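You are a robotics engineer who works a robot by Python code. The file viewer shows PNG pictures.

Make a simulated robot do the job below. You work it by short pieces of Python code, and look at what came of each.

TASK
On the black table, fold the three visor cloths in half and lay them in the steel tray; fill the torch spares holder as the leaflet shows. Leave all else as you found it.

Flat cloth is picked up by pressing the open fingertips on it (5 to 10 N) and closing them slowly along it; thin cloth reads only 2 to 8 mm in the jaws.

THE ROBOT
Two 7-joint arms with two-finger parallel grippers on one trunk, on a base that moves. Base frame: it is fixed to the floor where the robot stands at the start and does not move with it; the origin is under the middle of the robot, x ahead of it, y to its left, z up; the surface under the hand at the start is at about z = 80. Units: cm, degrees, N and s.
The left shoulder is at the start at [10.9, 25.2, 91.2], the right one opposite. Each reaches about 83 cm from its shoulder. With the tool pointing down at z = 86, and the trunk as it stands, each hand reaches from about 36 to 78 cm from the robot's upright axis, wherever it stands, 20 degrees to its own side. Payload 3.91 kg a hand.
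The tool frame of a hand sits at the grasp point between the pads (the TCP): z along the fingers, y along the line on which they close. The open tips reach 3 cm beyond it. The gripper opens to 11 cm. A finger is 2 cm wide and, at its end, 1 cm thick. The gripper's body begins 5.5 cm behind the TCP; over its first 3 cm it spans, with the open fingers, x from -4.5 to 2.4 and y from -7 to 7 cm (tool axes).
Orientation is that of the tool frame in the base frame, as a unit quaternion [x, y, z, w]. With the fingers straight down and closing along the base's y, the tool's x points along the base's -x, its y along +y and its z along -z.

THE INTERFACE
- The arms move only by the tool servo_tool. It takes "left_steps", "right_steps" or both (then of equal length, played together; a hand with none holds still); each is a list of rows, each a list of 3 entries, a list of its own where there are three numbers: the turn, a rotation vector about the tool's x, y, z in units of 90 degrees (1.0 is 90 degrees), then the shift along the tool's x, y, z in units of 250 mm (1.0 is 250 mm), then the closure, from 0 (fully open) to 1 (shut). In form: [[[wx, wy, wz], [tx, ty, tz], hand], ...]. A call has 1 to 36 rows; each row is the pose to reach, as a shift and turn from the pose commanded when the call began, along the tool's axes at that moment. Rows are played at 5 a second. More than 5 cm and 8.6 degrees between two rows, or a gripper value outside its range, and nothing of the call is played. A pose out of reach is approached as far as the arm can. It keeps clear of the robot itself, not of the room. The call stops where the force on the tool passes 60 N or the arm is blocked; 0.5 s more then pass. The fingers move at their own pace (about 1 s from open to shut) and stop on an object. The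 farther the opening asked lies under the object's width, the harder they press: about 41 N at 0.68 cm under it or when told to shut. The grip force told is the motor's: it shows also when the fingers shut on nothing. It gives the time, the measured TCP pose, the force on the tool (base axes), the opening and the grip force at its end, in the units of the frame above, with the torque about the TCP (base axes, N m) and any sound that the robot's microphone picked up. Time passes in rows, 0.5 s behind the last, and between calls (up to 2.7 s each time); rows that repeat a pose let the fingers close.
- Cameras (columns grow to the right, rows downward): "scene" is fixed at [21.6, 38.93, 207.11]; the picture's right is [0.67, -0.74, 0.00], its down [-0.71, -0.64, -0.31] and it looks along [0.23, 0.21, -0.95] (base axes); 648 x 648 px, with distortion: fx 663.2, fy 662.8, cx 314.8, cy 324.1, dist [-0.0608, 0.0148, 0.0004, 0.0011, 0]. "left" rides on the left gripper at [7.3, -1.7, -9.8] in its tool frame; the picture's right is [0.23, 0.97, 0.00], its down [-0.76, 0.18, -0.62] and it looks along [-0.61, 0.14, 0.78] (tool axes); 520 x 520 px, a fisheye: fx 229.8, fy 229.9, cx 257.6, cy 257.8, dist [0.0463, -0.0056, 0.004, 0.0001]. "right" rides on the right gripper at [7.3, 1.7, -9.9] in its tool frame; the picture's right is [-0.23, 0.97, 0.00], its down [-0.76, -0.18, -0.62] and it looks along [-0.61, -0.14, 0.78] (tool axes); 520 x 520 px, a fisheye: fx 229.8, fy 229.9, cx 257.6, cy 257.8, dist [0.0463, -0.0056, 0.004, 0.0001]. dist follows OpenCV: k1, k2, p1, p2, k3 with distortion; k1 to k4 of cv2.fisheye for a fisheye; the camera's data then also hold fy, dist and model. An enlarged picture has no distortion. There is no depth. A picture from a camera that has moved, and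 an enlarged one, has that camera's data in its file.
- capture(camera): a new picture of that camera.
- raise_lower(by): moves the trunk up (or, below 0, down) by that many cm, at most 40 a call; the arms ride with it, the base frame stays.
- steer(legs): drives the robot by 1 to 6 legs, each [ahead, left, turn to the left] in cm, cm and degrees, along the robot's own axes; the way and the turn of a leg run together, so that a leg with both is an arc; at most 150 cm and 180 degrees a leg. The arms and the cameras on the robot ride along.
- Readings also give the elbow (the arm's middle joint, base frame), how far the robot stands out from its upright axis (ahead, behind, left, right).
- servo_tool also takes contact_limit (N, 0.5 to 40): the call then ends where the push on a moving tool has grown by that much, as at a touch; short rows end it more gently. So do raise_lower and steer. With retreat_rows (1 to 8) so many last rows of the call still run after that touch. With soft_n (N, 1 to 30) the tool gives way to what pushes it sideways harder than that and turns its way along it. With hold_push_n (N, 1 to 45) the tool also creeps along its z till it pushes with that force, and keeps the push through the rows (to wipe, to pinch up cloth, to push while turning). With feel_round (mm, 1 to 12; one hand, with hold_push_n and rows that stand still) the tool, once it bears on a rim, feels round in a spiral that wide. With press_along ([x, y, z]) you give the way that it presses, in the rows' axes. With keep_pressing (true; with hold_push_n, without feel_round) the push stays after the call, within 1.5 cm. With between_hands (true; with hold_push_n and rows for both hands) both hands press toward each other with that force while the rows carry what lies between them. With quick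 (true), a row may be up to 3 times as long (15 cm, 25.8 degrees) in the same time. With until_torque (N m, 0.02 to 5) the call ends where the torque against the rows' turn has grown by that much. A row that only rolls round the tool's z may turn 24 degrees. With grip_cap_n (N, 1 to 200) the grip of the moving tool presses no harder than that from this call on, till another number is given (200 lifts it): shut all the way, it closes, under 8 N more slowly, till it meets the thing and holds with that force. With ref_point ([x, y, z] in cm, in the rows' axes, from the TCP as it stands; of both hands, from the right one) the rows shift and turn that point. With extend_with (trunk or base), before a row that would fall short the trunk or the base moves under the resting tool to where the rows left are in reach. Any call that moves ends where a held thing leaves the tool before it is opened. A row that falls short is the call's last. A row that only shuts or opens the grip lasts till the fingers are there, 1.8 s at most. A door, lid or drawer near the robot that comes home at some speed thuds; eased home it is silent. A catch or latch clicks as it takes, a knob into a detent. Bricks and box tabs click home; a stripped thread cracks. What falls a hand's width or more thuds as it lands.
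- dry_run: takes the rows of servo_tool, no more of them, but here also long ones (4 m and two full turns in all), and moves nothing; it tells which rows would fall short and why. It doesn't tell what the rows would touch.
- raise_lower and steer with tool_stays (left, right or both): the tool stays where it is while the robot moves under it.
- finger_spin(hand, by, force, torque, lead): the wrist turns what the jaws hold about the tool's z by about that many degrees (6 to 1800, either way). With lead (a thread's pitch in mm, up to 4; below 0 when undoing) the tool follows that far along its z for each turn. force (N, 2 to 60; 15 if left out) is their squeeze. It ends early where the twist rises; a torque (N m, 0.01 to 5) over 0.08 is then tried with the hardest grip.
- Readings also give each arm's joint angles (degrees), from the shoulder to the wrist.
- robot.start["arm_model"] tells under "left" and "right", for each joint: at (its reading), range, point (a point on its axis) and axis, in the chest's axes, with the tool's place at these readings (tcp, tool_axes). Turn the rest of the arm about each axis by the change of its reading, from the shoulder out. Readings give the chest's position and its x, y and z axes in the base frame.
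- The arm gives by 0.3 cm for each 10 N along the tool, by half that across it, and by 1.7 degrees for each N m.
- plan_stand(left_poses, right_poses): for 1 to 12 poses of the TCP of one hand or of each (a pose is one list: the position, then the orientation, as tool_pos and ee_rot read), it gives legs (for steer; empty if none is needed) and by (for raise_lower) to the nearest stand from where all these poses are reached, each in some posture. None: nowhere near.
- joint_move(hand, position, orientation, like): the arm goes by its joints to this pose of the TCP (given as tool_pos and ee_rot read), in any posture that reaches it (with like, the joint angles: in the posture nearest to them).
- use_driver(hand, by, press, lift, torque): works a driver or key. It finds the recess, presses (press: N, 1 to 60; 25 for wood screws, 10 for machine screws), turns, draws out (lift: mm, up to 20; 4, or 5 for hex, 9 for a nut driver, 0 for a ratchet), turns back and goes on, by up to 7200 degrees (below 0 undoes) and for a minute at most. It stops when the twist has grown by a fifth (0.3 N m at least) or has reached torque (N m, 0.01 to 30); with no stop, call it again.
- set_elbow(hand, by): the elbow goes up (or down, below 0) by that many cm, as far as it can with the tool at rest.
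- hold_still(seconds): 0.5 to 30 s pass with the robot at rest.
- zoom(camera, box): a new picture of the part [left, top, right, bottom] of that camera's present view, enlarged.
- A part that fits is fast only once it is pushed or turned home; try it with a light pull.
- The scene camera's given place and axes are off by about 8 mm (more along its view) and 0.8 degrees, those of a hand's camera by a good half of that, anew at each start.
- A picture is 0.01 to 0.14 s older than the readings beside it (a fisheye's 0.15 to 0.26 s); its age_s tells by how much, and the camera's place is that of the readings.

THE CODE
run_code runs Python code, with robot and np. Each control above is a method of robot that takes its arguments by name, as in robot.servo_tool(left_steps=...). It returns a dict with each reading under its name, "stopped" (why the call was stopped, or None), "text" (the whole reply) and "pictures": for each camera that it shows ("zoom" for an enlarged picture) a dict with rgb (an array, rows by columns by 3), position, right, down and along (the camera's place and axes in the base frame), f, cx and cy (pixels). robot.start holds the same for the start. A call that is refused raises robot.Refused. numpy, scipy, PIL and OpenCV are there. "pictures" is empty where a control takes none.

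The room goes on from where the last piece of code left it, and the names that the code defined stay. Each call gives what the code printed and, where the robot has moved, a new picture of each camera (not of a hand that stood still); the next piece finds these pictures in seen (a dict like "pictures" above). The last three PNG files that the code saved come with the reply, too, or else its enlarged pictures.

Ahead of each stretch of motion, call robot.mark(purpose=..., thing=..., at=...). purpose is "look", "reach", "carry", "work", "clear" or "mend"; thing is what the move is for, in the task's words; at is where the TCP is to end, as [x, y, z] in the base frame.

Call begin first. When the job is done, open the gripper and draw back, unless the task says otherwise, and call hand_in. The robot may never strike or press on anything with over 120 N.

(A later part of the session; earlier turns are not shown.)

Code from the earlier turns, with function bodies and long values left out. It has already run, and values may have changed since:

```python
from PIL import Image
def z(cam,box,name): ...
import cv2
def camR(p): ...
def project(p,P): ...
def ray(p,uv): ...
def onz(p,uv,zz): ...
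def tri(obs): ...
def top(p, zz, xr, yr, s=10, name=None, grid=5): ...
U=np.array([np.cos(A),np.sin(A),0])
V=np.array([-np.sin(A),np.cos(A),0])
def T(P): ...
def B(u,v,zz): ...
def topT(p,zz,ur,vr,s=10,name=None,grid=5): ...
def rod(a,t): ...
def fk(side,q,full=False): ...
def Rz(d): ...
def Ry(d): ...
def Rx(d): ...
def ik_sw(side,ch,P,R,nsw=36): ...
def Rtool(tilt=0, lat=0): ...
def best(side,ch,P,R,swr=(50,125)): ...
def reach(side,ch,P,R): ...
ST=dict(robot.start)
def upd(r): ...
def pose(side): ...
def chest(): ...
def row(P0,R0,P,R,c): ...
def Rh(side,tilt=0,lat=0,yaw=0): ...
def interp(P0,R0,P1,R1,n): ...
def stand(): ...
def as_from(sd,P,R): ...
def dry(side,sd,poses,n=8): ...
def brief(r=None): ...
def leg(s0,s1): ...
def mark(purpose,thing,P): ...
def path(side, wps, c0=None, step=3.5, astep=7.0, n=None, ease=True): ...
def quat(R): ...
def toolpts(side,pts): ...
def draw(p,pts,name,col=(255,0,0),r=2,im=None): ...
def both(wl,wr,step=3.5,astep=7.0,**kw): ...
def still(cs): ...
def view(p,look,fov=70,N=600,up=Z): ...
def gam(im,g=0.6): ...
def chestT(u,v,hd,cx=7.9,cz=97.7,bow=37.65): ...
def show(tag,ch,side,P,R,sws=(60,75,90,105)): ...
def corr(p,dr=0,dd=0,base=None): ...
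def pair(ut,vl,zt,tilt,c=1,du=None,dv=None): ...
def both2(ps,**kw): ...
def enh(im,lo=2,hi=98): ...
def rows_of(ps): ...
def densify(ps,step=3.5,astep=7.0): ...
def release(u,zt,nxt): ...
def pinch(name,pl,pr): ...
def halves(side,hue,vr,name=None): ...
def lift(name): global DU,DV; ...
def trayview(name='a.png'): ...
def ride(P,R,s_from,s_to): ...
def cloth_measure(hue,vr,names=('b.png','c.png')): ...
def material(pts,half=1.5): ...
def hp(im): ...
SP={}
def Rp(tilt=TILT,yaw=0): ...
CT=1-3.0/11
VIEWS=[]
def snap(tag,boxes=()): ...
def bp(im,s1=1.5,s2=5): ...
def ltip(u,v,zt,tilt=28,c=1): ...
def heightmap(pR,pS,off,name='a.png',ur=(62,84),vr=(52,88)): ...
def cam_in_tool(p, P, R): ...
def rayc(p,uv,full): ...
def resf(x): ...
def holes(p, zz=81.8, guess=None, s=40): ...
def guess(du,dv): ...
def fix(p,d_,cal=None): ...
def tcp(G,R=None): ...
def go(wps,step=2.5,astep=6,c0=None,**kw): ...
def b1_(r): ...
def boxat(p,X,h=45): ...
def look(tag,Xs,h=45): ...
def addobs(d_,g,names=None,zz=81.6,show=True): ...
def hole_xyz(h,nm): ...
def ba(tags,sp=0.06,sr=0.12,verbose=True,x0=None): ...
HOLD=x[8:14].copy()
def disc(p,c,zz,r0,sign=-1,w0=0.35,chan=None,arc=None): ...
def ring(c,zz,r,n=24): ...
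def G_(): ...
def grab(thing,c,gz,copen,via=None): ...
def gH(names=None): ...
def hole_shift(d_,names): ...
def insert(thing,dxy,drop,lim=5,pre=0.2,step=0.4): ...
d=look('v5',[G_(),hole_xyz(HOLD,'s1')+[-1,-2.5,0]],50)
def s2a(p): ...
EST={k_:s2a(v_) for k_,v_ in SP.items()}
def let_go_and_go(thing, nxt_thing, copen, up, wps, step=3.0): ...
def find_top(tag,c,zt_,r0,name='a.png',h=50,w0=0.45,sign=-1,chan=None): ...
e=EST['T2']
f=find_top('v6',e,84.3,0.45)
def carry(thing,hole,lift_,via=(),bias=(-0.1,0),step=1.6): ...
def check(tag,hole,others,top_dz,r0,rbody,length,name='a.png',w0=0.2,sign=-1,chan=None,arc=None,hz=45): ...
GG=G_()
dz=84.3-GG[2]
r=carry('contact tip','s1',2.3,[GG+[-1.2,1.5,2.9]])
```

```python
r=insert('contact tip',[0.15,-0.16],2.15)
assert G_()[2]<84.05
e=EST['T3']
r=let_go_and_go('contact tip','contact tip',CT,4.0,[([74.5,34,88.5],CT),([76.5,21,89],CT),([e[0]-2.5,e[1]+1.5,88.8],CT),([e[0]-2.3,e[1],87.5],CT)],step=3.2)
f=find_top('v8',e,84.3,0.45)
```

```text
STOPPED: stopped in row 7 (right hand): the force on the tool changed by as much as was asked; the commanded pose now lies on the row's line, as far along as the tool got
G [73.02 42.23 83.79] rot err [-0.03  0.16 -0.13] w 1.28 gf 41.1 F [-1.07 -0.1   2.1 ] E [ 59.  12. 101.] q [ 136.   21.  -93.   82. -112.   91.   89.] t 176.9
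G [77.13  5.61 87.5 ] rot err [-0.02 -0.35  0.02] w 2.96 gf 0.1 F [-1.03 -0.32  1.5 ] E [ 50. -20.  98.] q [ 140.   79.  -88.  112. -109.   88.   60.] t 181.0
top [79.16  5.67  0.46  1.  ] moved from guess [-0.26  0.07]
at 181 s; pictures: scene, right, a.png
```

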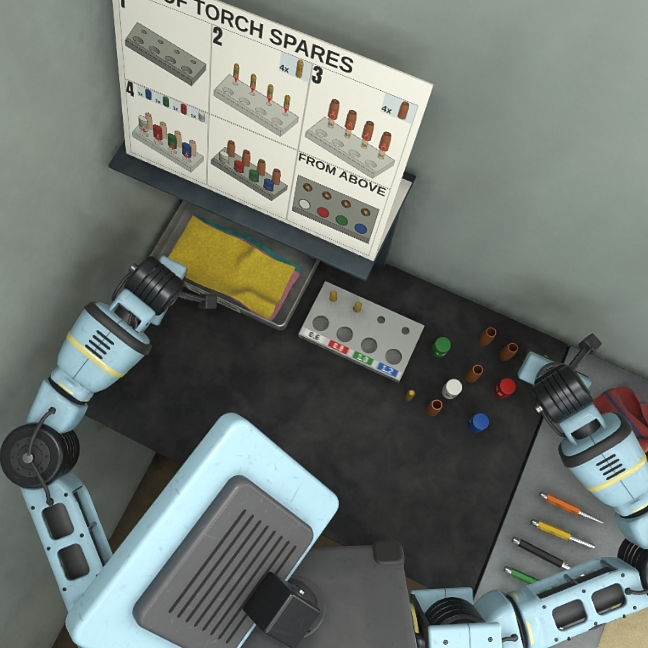

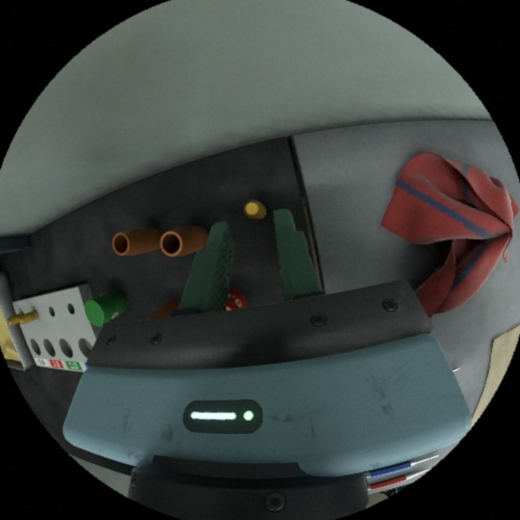

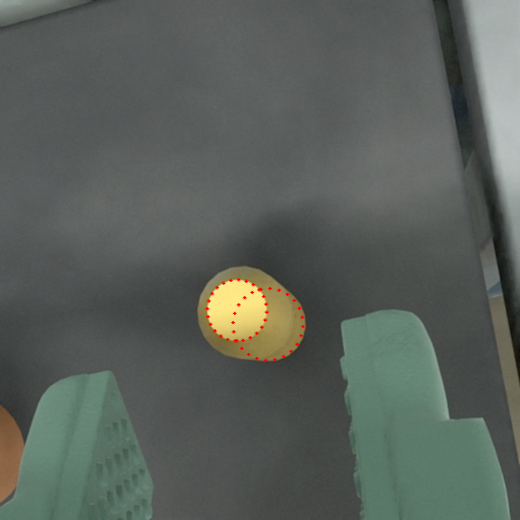

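```python
r=grab('contact tip',f,83.4,CT); assert not r['stopped'] and 1.1<ST['right_grip_width']<1.5
GG=G_(); dz=84.45-GG[2]
r=carry('contact tip','s2',2.25,[GG+[-0.3,0.3,5],GG+[-1,3,6.9],[76,20,90.3],[74.3,30,88.5]],bias=(0,-0.1),step=2.6)
mv=check('v9','s2',['s3','b3'],dz,0.45,0.68,4.55)
```

```text
G [79.2   5.69 83.41] rot err [-0.27  0.2  -0.08] w 1.25 gf 40.7 F [-0.98 -0.13  1.6 ] E [ 51. -19.  98.] q [ 135.   78.  -90.  109. -112.   82.   60.] t 183.0
G [73.   36.95 85.77] rot err [ 0.12 -0.37 -0.06] w 1.25 gf 41.1 F [-1.03 -0.32  0.9 ] E [ 60.   6. 102.] q [ 138.   30.  -92.   92. -112.   93.   89.] t 186.9
   s3 [-0.19  0.08] 0.8 0.99
   b3 [-0.21  0.1 ] 1.65 0.64
top [72.98 36.99  0.44  0.78] G [73.   36.95 85.77] hole [72.94 37.19 81.49] move [-0.04  0.2 ]
at 187 s; pictures: scene, right, a.png
```

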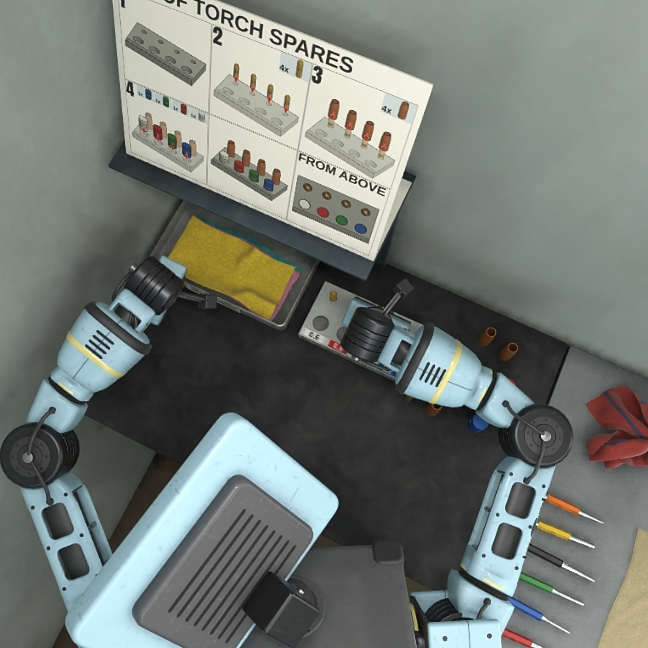

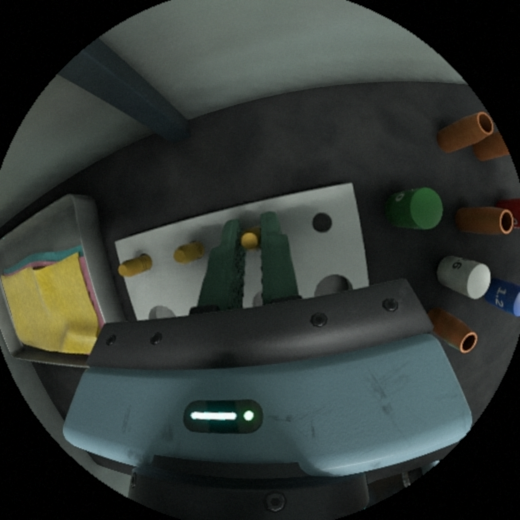

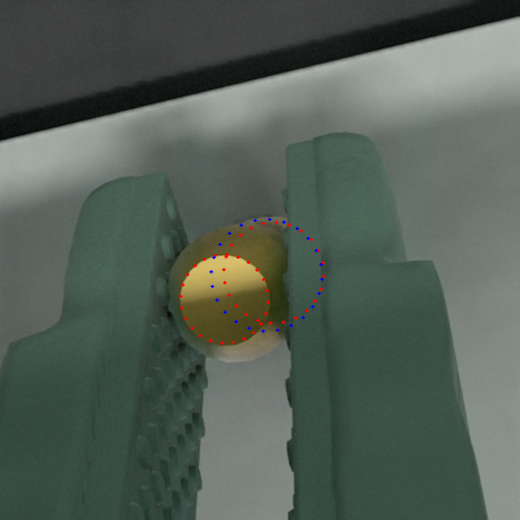

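```python
r=insert('contact tip',[-0.04,0.18],2.25)
assert G_()[2]<84.1
e=EST['T4']
r=let_go_and_go('contact tip','contact tip',CT,4.0,[([66,32,88.5],CT),([e[0]-1.5,e[1]+1,88.3],CT),([e[0]-2.3,e[1],87.5],CT)],step=3.0)
f=find_top('v10',e,84.4,0.45)
```

```text
STOPPED: stopped in row 8 (right hand): the force on the tool changed by as much as was asked; the commanded pose now lies on the row's line, as far along as the tool got
G [73.04 37.13 83.85] rot err [ 0.25 -0.24 -0.04] w 1.25 gf 40.8 F [-1.24  0.05  1.6 ] E [ 60.   6. 100.] q [ 136.   30.  -92.   92. -113.   92.   90.] t 189.3
G [59.44 25.67 87.47] rot err [-0.03  0.13 -0.12] w 2.96 gf 0.2 F [-1.13 -0.3   1.5 ] E [ 59.  -4. 104.] q [ 145.   47.  -90.  131. -101.  103.  110.] t 192.3
top [61.65 25.91  0.45  1.  ] moved from guess [-0.09  0.16]
at 192 s; pictures: scene, right, a.png
```

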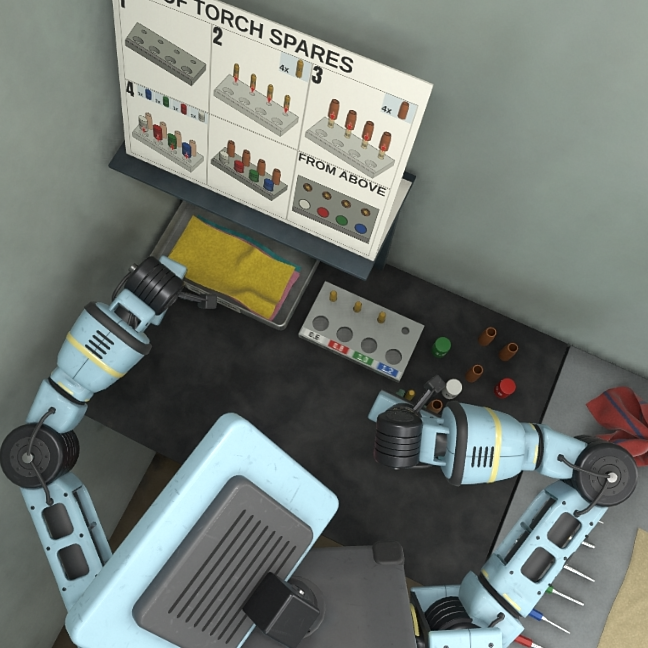

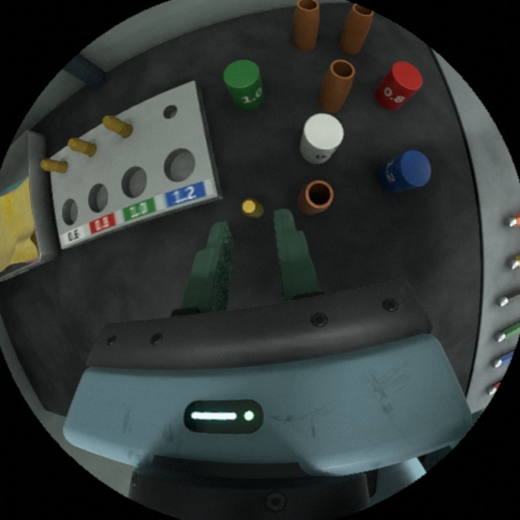

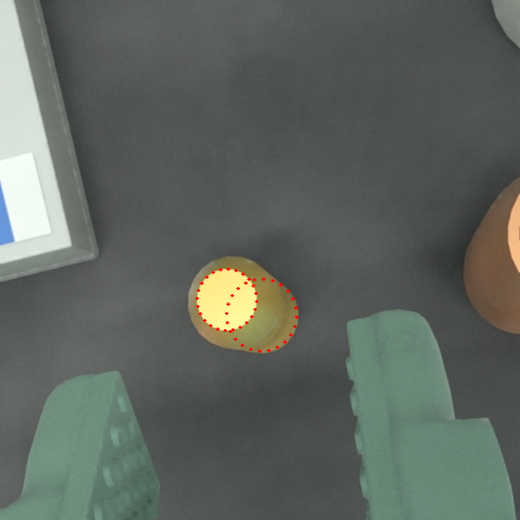

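```python
dN=look('v10b',[[61.5,20.8,84],[71.1,16.5,83],[66.3,19.1,83],[62.5,12,83]],40)
Image.fromarray(np.vstack([np.hstack([gam(x['rgb'],0.7) for x in dN['z'][:2]]),np.hstack([gam(x['rgb'],0.7) for x in dN['z'][2:]])])).save('b.png')
r=grab('contact tip',f,83.35,CT); assert not r['stopped'] and 1.1<ST['right_grip_width']<1.5
GG=G_(); dz=84.4-GG[2]
r=carry('contact tip','s3',2.25,[GG+[0.8,0.6,3.0]],bias=(-0.05,0),step=1.8)
mv=check('v11','s3',['b3','b2'],dz,0.45,0.68,4.55)
```

```text
G [61.63 25.98 83.31] rot err [-0.15  0.15  0.32] w 1.28 gf 41.2 F [-1.14 -0.71  1.4 ] E [ 59.  -4. 101.] q [ 139.   48.  -93.  129. -109.   99.  107.] t 194.5
G [73.25 31.88 85.66] rot err [ 0.13 -0.34 -0.07] w 1.28 gf 41.1 F [-0.87 -0.48  0.8 ] E [ 60.   1. 102.] q [ 140.   39.  -94.  100. -110.   92.   89.] t 196.9
   b3 [ 0.17 -0.66] 1.65 0.36
   b2 [ 0.11 -0.43] 1.65 0.25
numpy/_core/fromnumeric.py:3860: RuntimeWarning: Mean of empty slice.
  return _methods._mean(a, axis=axis, dtype=dtype,
numpy/_core/_methods.py:144: RuntimeWarning: invalid value encountered in scalar divide
  ret = ret.dtype.type(ret / rcount)
Traceback (most recent call last):
  File "code83", line 7, in <module>
    mv=check('v11','s3',['b3','b2'],dz,0.45,0.68,4.55)
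  File "code79", line 15, in check
    sh=np.mean(sh,0); H=hole_xyz(HOLD,hole)+np.r_[sh,0]
                        ~~~~~~~~~~~~~~~~~~~^~~~~~~~~~~~
ValueError: operands could not be broadcast together with shapes (3,) (2,)
at 197 s; pictures: scene, right, b.png
```

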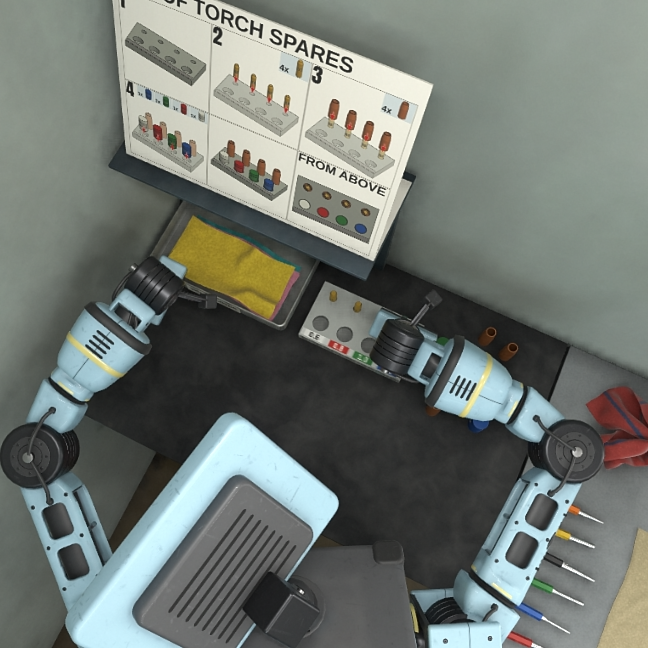

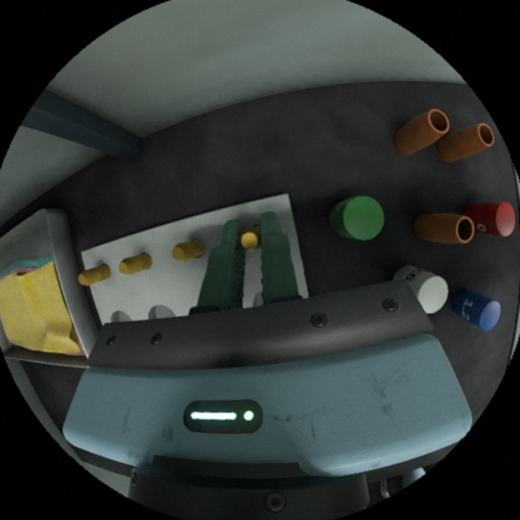

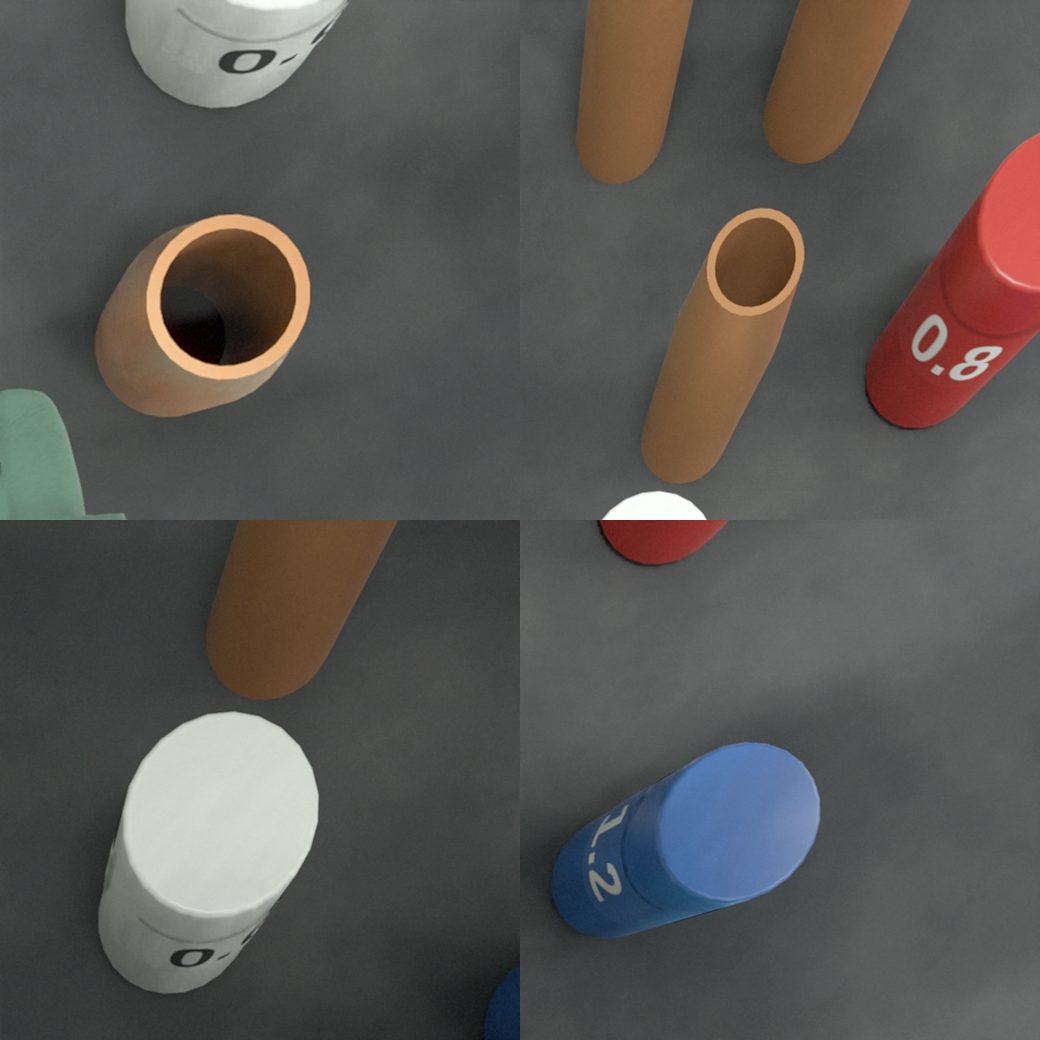

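```python
def edge(p,kind,span,guess,w=0.45):
    # offset of a top edge of the holder, in holder axes (origin s0); kind: back/front/left/right
    M=Rz(HOLD[2]); ts=np.linspace(*span,30); rr=np.arange(-w,w,0.005)+guess
    loc=np.stack([np.add.outer(0*ts,rr),np.add.outer(ts,0*rr)],-1) if kind in('back','front') else np.stack([np.add.outer(ts,0*rr),np.add.outer(0*ts,rr)],-1)
    Pt=loc.reshape(-1,2)@M[:2,:2].T+HOLD[:2]
    uv=project(p,np.outer(Pt[:,0],U)+np.outer(Pt[:,1],V)+[0,0,HOLD[3]]).astype(np.float32).reshape(len(ts),len(rr),2)
    ok=(uv.min((1,2))>1)&(uv.max((1,2))<p['rgb'].shape[0]-2)
    g=cv2.remap(cv2.GaussianBlur(p['rgb'].astype(np.float32).mean(2),(0,0),0.8),uv[...,0],uv[...,1],cv2.INTER_CUBIC)
    dg=cv2.GaussianBlur(np.gradient(g,axis=1),(0,0),sigmaX=2,sigmaY=0.01)*(-1 if kind in('back','left') else 1); e=rr[dg.argmax(1)][ok]
    return (round(float(np.median(e)),3),round(float(np.median(np.abs(e-np.median(e)))),3),int(ok.sum())) if ok.sum()>3 else None
for d_,i in ((VIEWS[2],2),(VIEWS[3],2)):
    p=fix(d_['z'][i],d_); h=holes(p,HOLD[3],gH(['s3']))['s3']; print(d_['tag'],'s3',np.array(h[:2])-hole_xyz(HOLD,'s3')[:2],'back',edge(p,'back',(-18,-13),2.7),'right',edge(p,'right',(-2,2),-18.7))
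p=fix(VIEWS[2]['z'][1],VIEWS[2]); h=holes(p,HOLD[3],gH(['s0']))['s0']; print('s0',np.array(h[:2])-HOLD[:2],'back',edge(p,'back',(-3,2),2.7),'left',edge(p,'left',(-2,2),3.0))
d=look('v11b',[G_(),hole_xyz(HOLD,'s3')+[1,-1.5,0]],45); p=fix(d['z'][1],d)
print('now back',edge(p,'back',(-18.3,-15),2.7),'right',edge(p,'right',(0.3,2.3),-18.7))
p=fix(d['z'][0],d); G=G_(); c=disc(p,G[:2]+[-0.05,0.04],G[2]+dz,0.45,w0=0.2); print(c,G,hole_xyz(HOLD,'s3'))
Image.fromarray(np.hstack([draw(p,ring(c,G[2]+dz,c[2]),None,(255,0,0),1,gam(p['rgb'],0.7)),d['z'][1]['rgb']])).save('a.png')
```

```text
v2 s3 [-0.04 -0.01] back (2.585, 0.005, 30) right (-18.752, 0.005, 30)
v3 s3 [-0.01  0.  ] back (2.6, 0.002, 30) right (-18.72, 0.0, 30)
s0 [-0.02 -0.01] back (2.6, 0.005, 30) left (3.02, 0.01, 30)
now back (2.685, 0.0, 30) right (-18.525, 0.0, 30)
[73.2  31.94  0.45  0.79] [73.25 31.88 85.66] [73.23 31.86 81.49]
at 197 s; pictures: a.png
```

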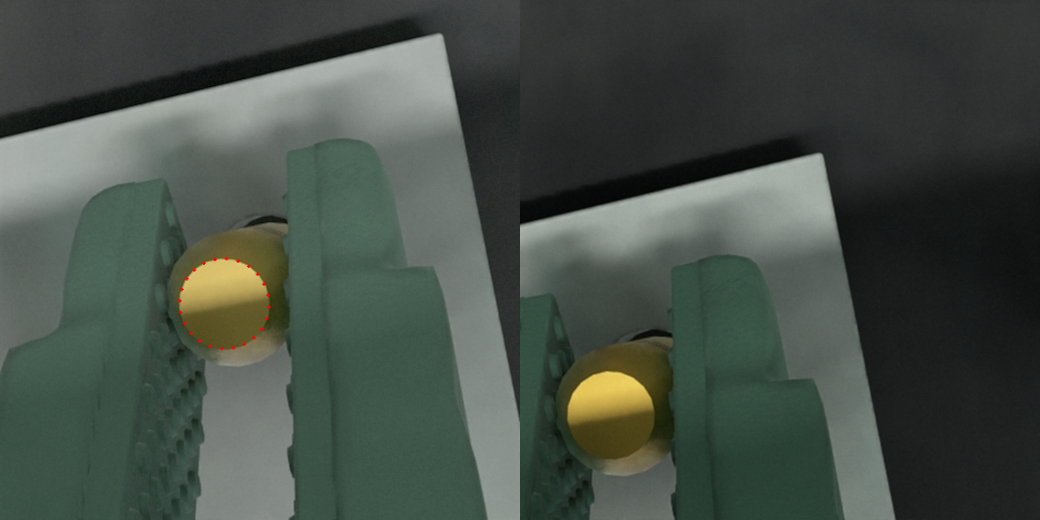

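```python
r=insert('contact tip',[0.10,0.12],2.2)
assert G_()[2]<84.05
CN=1-3.7/11
e=EST['N3']+[-0.1,0.15,0]
r=let_go_and_go('contact tip','nozzle',CT,4.3,[([71,25,89],0.7),([e[0]-2.0,e[1]+1,89],CN),([e[0]-2.3,e[1],88.5],CN)],step=2.8)
f=find_top('v12',e,85.3,0.96,h=50,w0=0.3)
```

```text
STOPPED: stopped in row 5 (right hand): the force on the tool changed by as much as was asked; the commanded pose now lies on the row's line, as far along as the tool got
G [73.17 31.97 85.09] rot err [ 0.05 -0.1  -0.09] w 1.28 gf 41.4 F [-3.55 -1.46  0.4 ] E [ 60.   1. 102.] q [ 139.   38.  -94.  100. -111.   92.   89.] t 198.4
Traceback (most recent call last):
  File "code85", line 3, in <module>
    assert G_()[2]<84.05
           ^^^^^^^^^^^^^
AssertionError
at 198 s; pictures: scene, right
```

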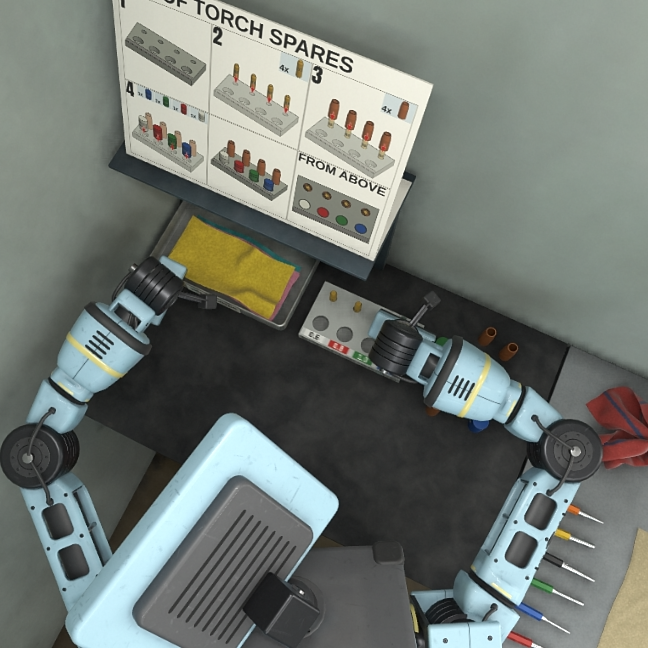

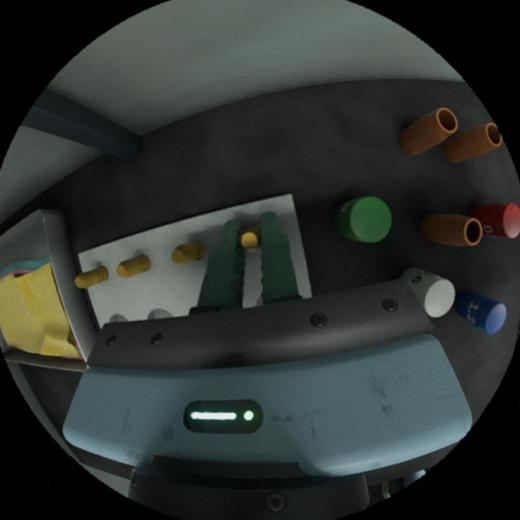

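```python
d=look('v11c',[G_(),hole_xyz(HOLD,'s3')+[1,-1.5,0]],45); p=fix(d['z'][1],d)
eb,er=edge(p,'back',(-18.3,-15),2.7),edge(p,'right',(0.3,2.3),-18.7); print(eb,er)
H=hole_xyz(HOLD,'s3')+[eb[0]-2.615,er[0]+18.73,0]
p=fix(d['z'][0],d); G=G_(); c=disc(p,G[:2]+[-0.05,0.04],G[2]+dz,0.45,w0=0.2); print(c,G,H,H[:2]-c[:2])
im=draw(p,ring(c,G[2]+dz,c[2])+ring(c,G[2]+dz-4.55,0.68),None,(255,0,0),1,gam(p['rgb'],0.7)); im=draw(p,ring(H,81.5,0.79),None,(0,0,255),1,im)
Image.fromarray(im[130:400,120:390]).resize((900,900),Image.BICUBIC).save('a.png')
```

```text
(2.475, 0.0, 30) (-18.675, 0.0, 30)
[73.16 32.05  0.45  0.76] [73.17 31.97 85.09] [73.09 31.92 81.49] [-0.07 -0.13]
at 198 s; pictures: a.png
```

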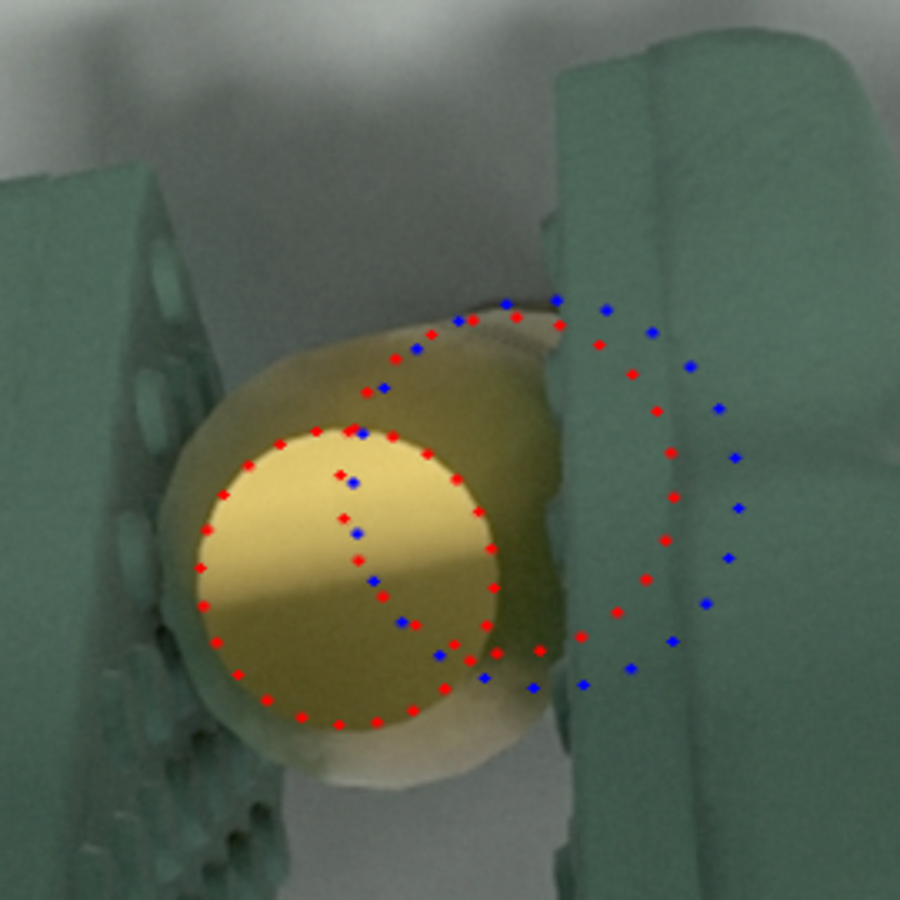

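```python
r=insert('contact tip',[-0.11,-0.11],1.6,pre=0.04)
assert G_()[2]<84.05
CN=1-3.7/11
e=EST['N3']+[-0.1,0.15,0]
r=let_go_and_go('contact tip','nozzle',CT,4.3,[([71,25,89],0.7),([e[0]-2.0,e[1]+1,89],CN),([e[0]-2.3,e[1],88.5],CN)],step=2.8)
f=find_top('v12',e,85.3,0.96,h=50,w0=0.3)
```

```text
STOPPED: stopped in row 6 (right hand): the force on the tool changed by as much as was asked; the commanded pose now lies on the row's line, as far along as the tool got
G [73.16 31.82 83.86] rot err [ 0.13 -0.34 -0.07] w 1.28 gf 40.9 F [-1.11  0.12  2.  ] E [ 60.   1. 101.] q [ 138.   39.  -94.  101. -112.   91.   90.] t 200.5
G [68.67 16.65 88.46] rot err [0.05 0.12 0.02] w 3.57 gf 0.1 F [-0.98 -0.13  1.2 ] E [ 55. -14. 101.] q [ 144.   66.  -89.  124. -106.   97.   84.] t 203.4
top [70.99 16.63  0.95  1.  ] moved from guess [0.03 0.02]
at 203 s; pictures: scene, right, a.png
```

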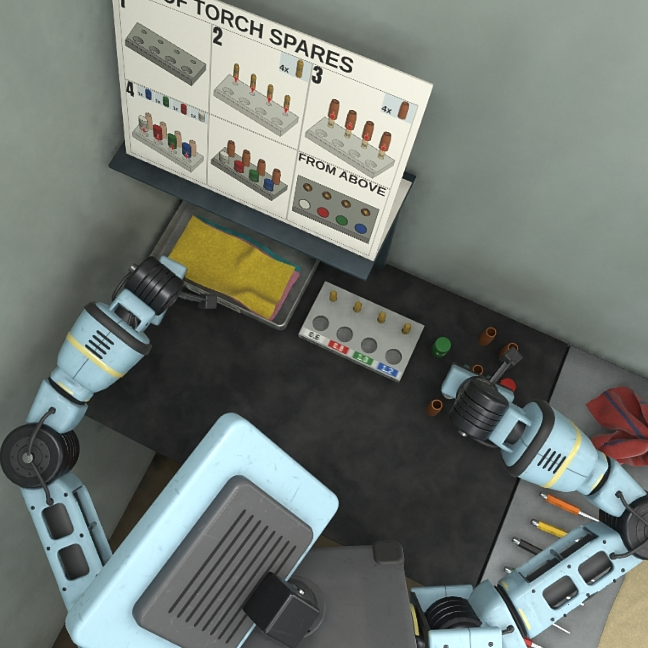

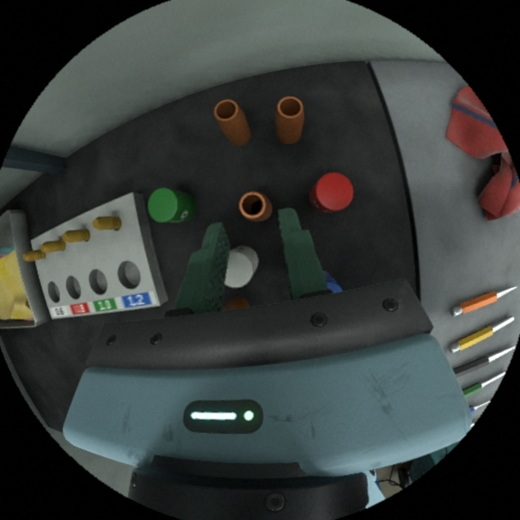

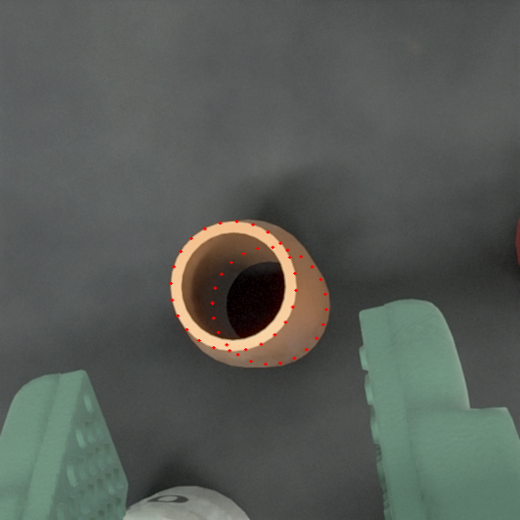

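```python
def carry2(thing,hole,zG,via,bias=(0,0),step=2.8):
    GG=G_(); H=hole_xyz(HOLD,hole); Gh=np.r_[H[:2]+bias,zG]; mark('carry',thing,tcp(Gh))
    pts=[GG+[0,0,1.5]]+[np.array(v_,float) for v_ in via]+[Gh]
    P0,R0=pose('right'); pts=[P0]+[tcp(g) for g in pts]
    L=np.r_[0,np.cumsum([np.linalg.norm(b-a) for a,b in zip(pts[:-1],pts[1:])])]; n=int(np.ceil(L[-1]/step))+2
    t=np.arange(1,n+1)/n; t=t-0.55*np.sin(2*np.pi*t)/(2*np.pi)
    rows=[row(P0,R0,[np.interp(s,L,[p[i] for p in pts]) for i in range(3)],Rp(),1) for s in t*L[-1]]
    tx=robot.dry_run(right_steps=rows)['text']; assert tx.startswith('every'),tx
    r=upd(robot.servo_tool(right_steps=rows)); b1_(r); return r
def check2(tag,hole,top_dz,r0,rbody,length,side,span_side,ref='back',span_ref=None,name='a.png',w0=0.25,arc=None,chan=None,sign=-1):
    H0=hole_xyz(HOLD,hole); i=int(hole[1]); sv={'left':3.03,'right':-18.73}[side]; rv={'back':2.615,'front':FRONT}[ref]
    span_ref=span_ref or (-5.24*i-3,-5.24*i+2.5)
    loc=lambda a,b:np.r_[HOLD[:2],HOLD[3]]+Rz(HOLD[2])@[a,b,0]
    d_=look(tag,[G_(),loc(rv,np.mean(span_ref)),loc(np.mean(span_side),sv)],45)
    eb=edge(fix(d_['z'][1],d_),ref,span_ref,rv); es=edge(fix(d_['z'][2],d_),side,span_side,sv); print(ref,eb,side,es)
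    H=H0+[eb[0]-rv,es[0]-sv,0]
    p=fix(d_['z'][0],d_); G=G_(); zt_=G[2]+top_dz; c=disc(p,G[:2]+[-0.03,0.04],zt_,r0,w0=w0,arc=arc,chan=chan,sign=sign)
    print('top',c,'G',G,'hole',H,'move',H[:2]-c[:2])
    im=draw(p,ring(c,zt_,c[2])+ring(c,zt_-length,rbody),None,(255,0,0),1,gam(p['rgb'],0.7))
    draw(p,ring(H,84.8,0.45) if hole[0]=='s' else ring(H,81.5,1.63),name,(0,0,255),1,im)
    return H[:2]-c[:2]
FRONT=-9.5
r=grab('nozzle',f,82.9,CN); assert not r['stopped'] and 2.0<ST['right_grip_width']<2.45
GG=G_(); dz=85.3-GG[2]
r=carry2('nozzle','s0',88.7,[GG+[0,0.3,5],GG+[0.3,3,6.5],[72.6,42,89.4]])
mv=check2('v13','s0',dz,0.95,1.15,5.5,'left',(1.0,2.3))
```

```text
G [71.   16.61 82.92] rot err [0.05 0.12 0.02] w 2.32 gf 41.0 F [-0.99 -0.54  1.7 ] E [ 55. -14.  99.] q [ 137.   66.  -92.  122. -113.   90.   84.] t 205.9
G [73.08 47.62 88.61] rot err [ 0.16 -0.12 -0.06] w 2.32 gf 41.4 F [-1.   -0.23  0.5 ] E [ 57.  17. 103.] q [ 140.   10.  -92.   66. -109.   92.   83.] t 210.1
back (2.64, 0.002, 30) left (2.643, 0.057, 30)
top [73.06 47.69  0.96  0.68] G [73.08 47.62 88.61] hole [72.99 47.2  81.49] move [-0.07 -0.49]
at 210 s; pictures: scene, right, a.png
```

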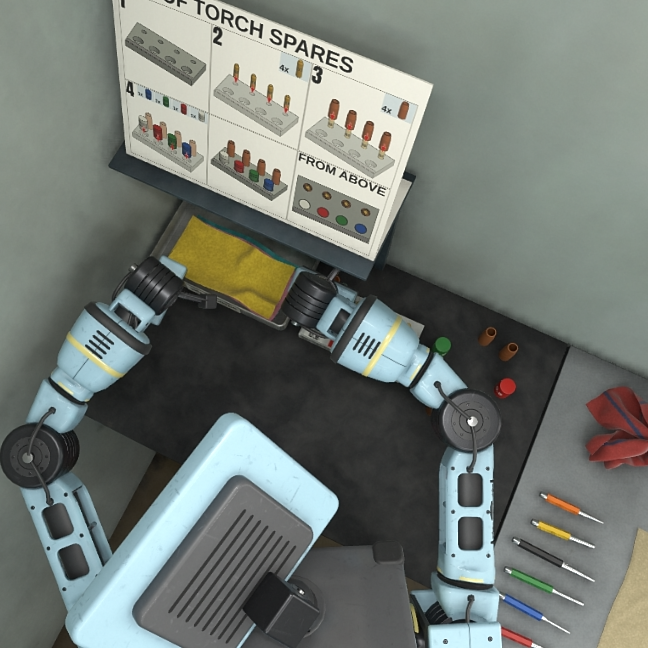

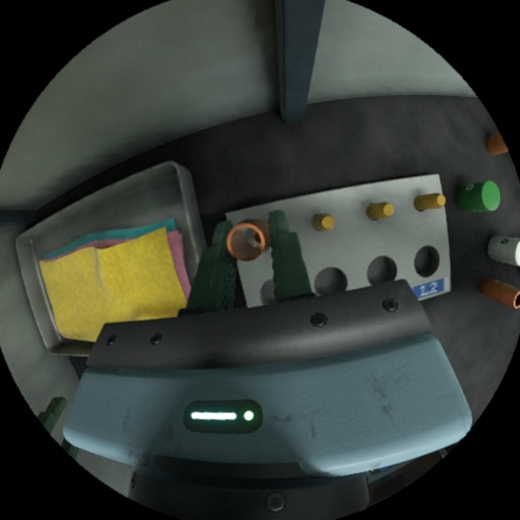

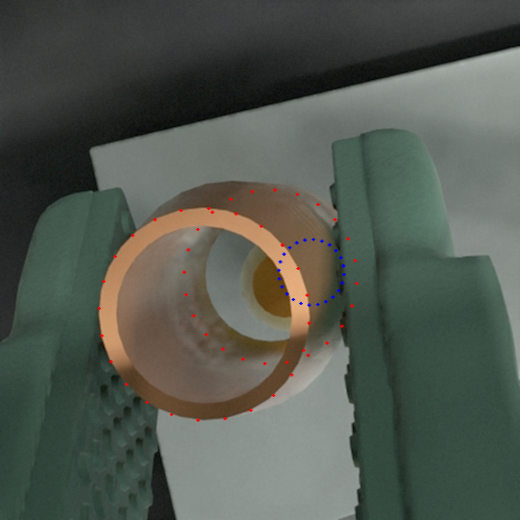

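```python
d=VIEWS[-1]; p=fix(d['z'][0],d); G=G_()
print('corner',T(onz(p,(90,148),81.5))-(hole_xyz(HOLD,'s0')+Rz(HOLD[2])@[2.615,3.03,0]), edge(p,'left',(1.9,2.5),3.03))
g=T(onz(p,(286,284),84.8)); t_=disc(p,g,84.8,0.45,w0=0.1,arc=(70,190),sign=0); print(g,t_)
gb=T(onz(p,(270,275),G[2]+dz-5.5)); b_=disc(p,gb,G[2]+dz-5.5,0.82,w0=0.12,arc=(70,200),sign=0); print('bore',b_)
im=draw(p,ring(t_,84.8,t_[2])+ring(b_,G[2]+dz-5.5,b_[2]),None,(0,0,255),1,gam(p['rgb'],0.7))
Image.fromarray(im[170:400,150:380]).resize((800,800),Image.BICUBIC).save('a.png')
```

```text
corner [ 0.01 -0.01  0.01] (3.04, 0.0, 30)
[72.9  47.57 84.8 ] [72.9  47.58  0.45  0.96]
bore [73.08 47.68  0.87  0.98]
at 210 s; pictures: a.png
```

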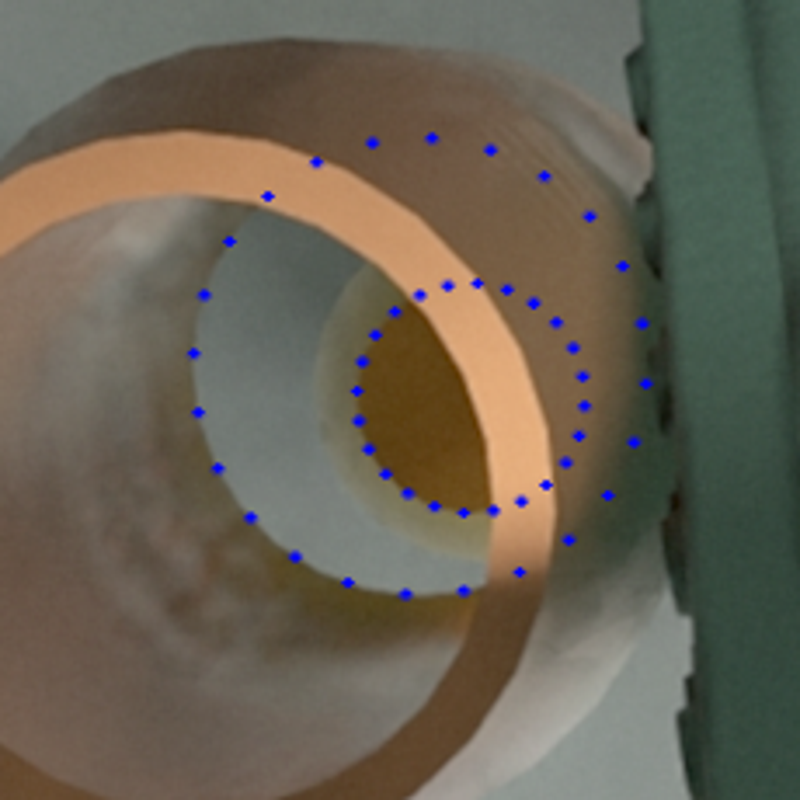

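```python
r=insert('nozzle',[-0.15,-0.10],4.35,step=0.5)
d=look('v14',[G_()],50); Image.fromarray(gam(d['z'][0]['rgb'],0.7)).save('a.png')
print('nozzle foot z',G_()[2]+dz-5.5)
```

```text
STOPPED: stopped in row 11 (right hand): the force on the tool changed by as much as was asked; the commanded pose now lies on the row's line, as far along as the tool got
G [72.92 47.51 84.88] rot err [ 0.16 -0.12 -0.06] w 2.32 gf 41.7 F [-0.94 -0.35  1.7 ] E [ 57.  17. 101.] q [ 137.   11.  -93.   69. -111.   90.   86.] t 213.1
nozzle foot z 81.76375907468807
at 213 s; pictures: scene, right, a.png
```

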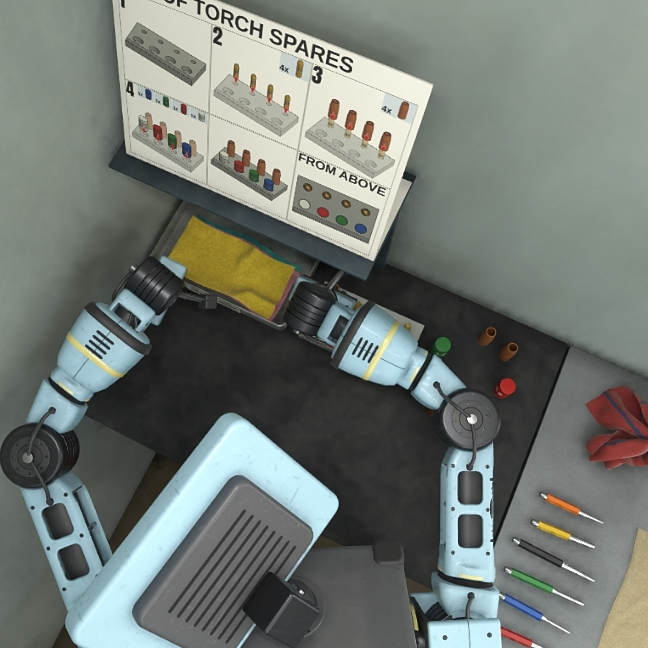

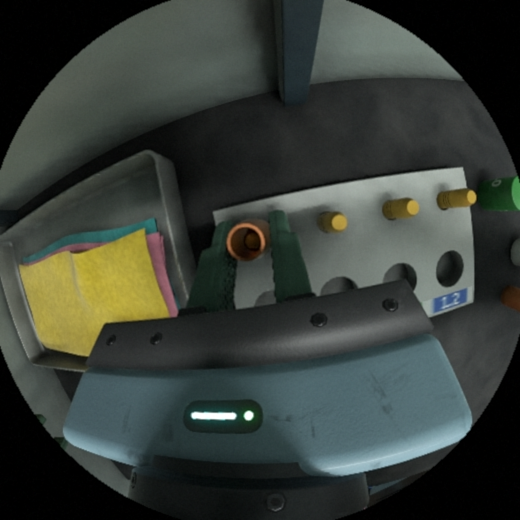

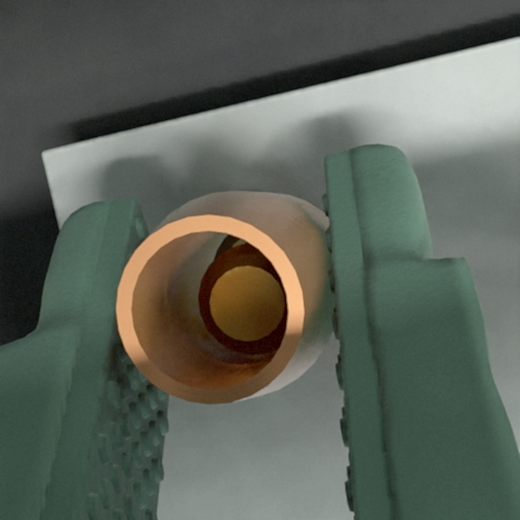

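```python
e=EST['N1']+[-0.15,0.1,0]
r=let_go_and_go('nozzle','nozzle',CN,4.5,[([73,40,89.4],CN),([e[0]-2.8,e[1]+3,89],CN),([e[0]-2.3,e[1],88.4],CN)],step=3.2)
f=find_top('v15',e,85.3,0.96,h=50,w0=0.3)
```

```text
G [76.59 17.1  88.46] rot err [-0.2  -0.07 -0.04] w 3.71 gf 0.0 F [-0.73  0.    1.3 ] E [ 56. -11. 101.] q [ 141.   61.  -89.  108. -109.   92.   73.] t 216.8
top [78.96 16.99  0.96  1.  ] moved from guess [ 0.05 -0.11]
at 217 s; pictures: scene, right, a.png
```

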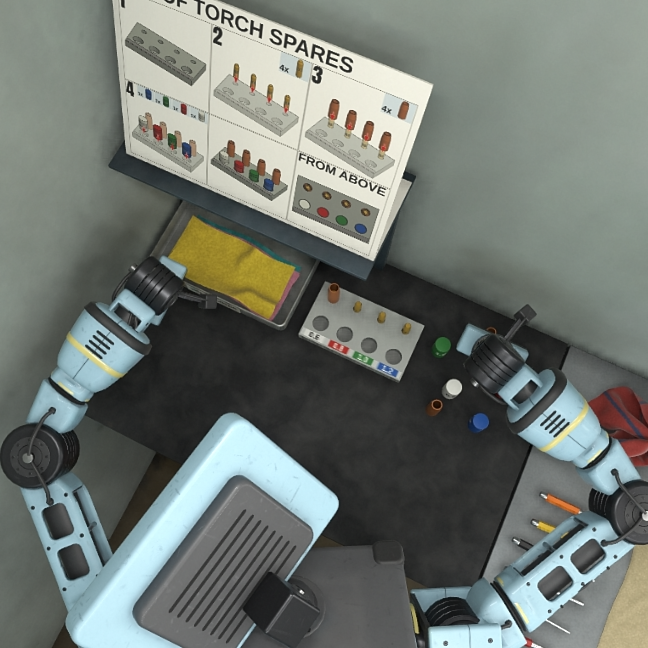

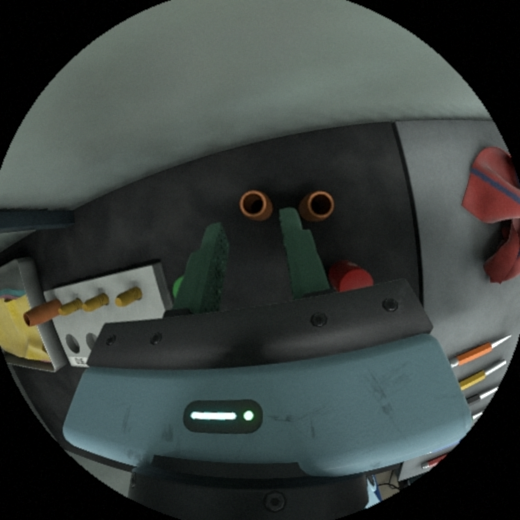

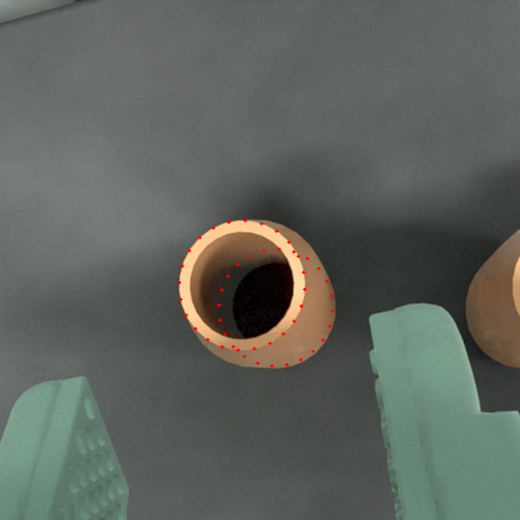

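```python
CN=1-3.2/11
def check3(tag,hole,dz,name='a.png'):
    d_=look(tag,[G_()],45); p=fix(d_['z'][0],d_); G=G_(); H0=hole_xyz(HOLD,hole); zb_=G[2]+dz-5.5
    c=disc(p,G[:2]+[0,0.05],G[2]+dz,0.95,w0=0.22)
    b_=disc(p,c[:2],zb_,0.87,w0=0.1,arc=(70,200),sign=0)
    best=None
    for du in (-0.2,0,0.2):
        for dv in (-0.15,0,0.15):
            t_=disc(p,H0[:2]+[du,dv],84.8,0.45,w0=0.1,arc=(80,170),sign=-1,chan=lambda im:(im[...,0]-im[...,2])/(im.sum(2)+10))
            sc_=t_[3]-4*abs(t_[2]-0.45)
            if best is None or sc_>best[0]: best=(sc_,t_)
    t_=best[1]; i=int(hole[1]); eb=edge(p,'back',(-5.24*i-2,-5.24*i+1),2.615)
    print('top',c,'bore',b_,'tip',t_,'hole',H0,'back',eb,'move',t_[:2]-b_[:2])
    im=draw(p,ring(t_,84.8,t_[2])+ring(b_,zb_,b_[2])+ring(c,G[2]+dz,c[2]),None,(0,0,255),1,gam(p['rgb'],0.7))
    Image.fromarray(im[150:440,80:370]).resize((800,800),Image.BICUBIC).save(name)
    return t_[:2]-b_[:2]
r=grab('nozzle',f,82.9,CN); assert not r['stopped'] and 2.0<ST['right_grip_width']<2.45
GG=G_(); dz=85.3-GG[2]
r=carry2('nozzle','s1',88.7,[GG+[0,0.3,5],GG+[-1,3,6.5],[73.3,37,89.4]],bias=(-0.1,-0.08))
mv=check3('v16','s1',dz)
```

```text
G [79.02 17.   82.9 ] rot err [ 0.32  0.23 -0.04] w 2.32 gf 41.0 F [-1.   0.5  2.1] E [ 56. -11.  99.] q [ 136.   62.  -93.  105. -113.   84.   73.] t 219.2
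G [72.84 42.31 88.52] rot err [-0.29  0.06 -0.07] w 2.32 gf 41.0 F [-1.1 -0.2  0.2] E [ 59.  12. 103.] q [ 140.   20.  -91.   80. -109.   94.   86.] t 222.4
top [72.75 42.36  0.97  0.75] bore [72.72 42.37  0.81  0.83] tip [72.99 42.22  0.46  0.6 ] hole [73.06 42.34 81.49] back (2.41, 0.0, 30) move [ 0.27 -0.15]
at 222 s; pictures: scene, right, a.png
```

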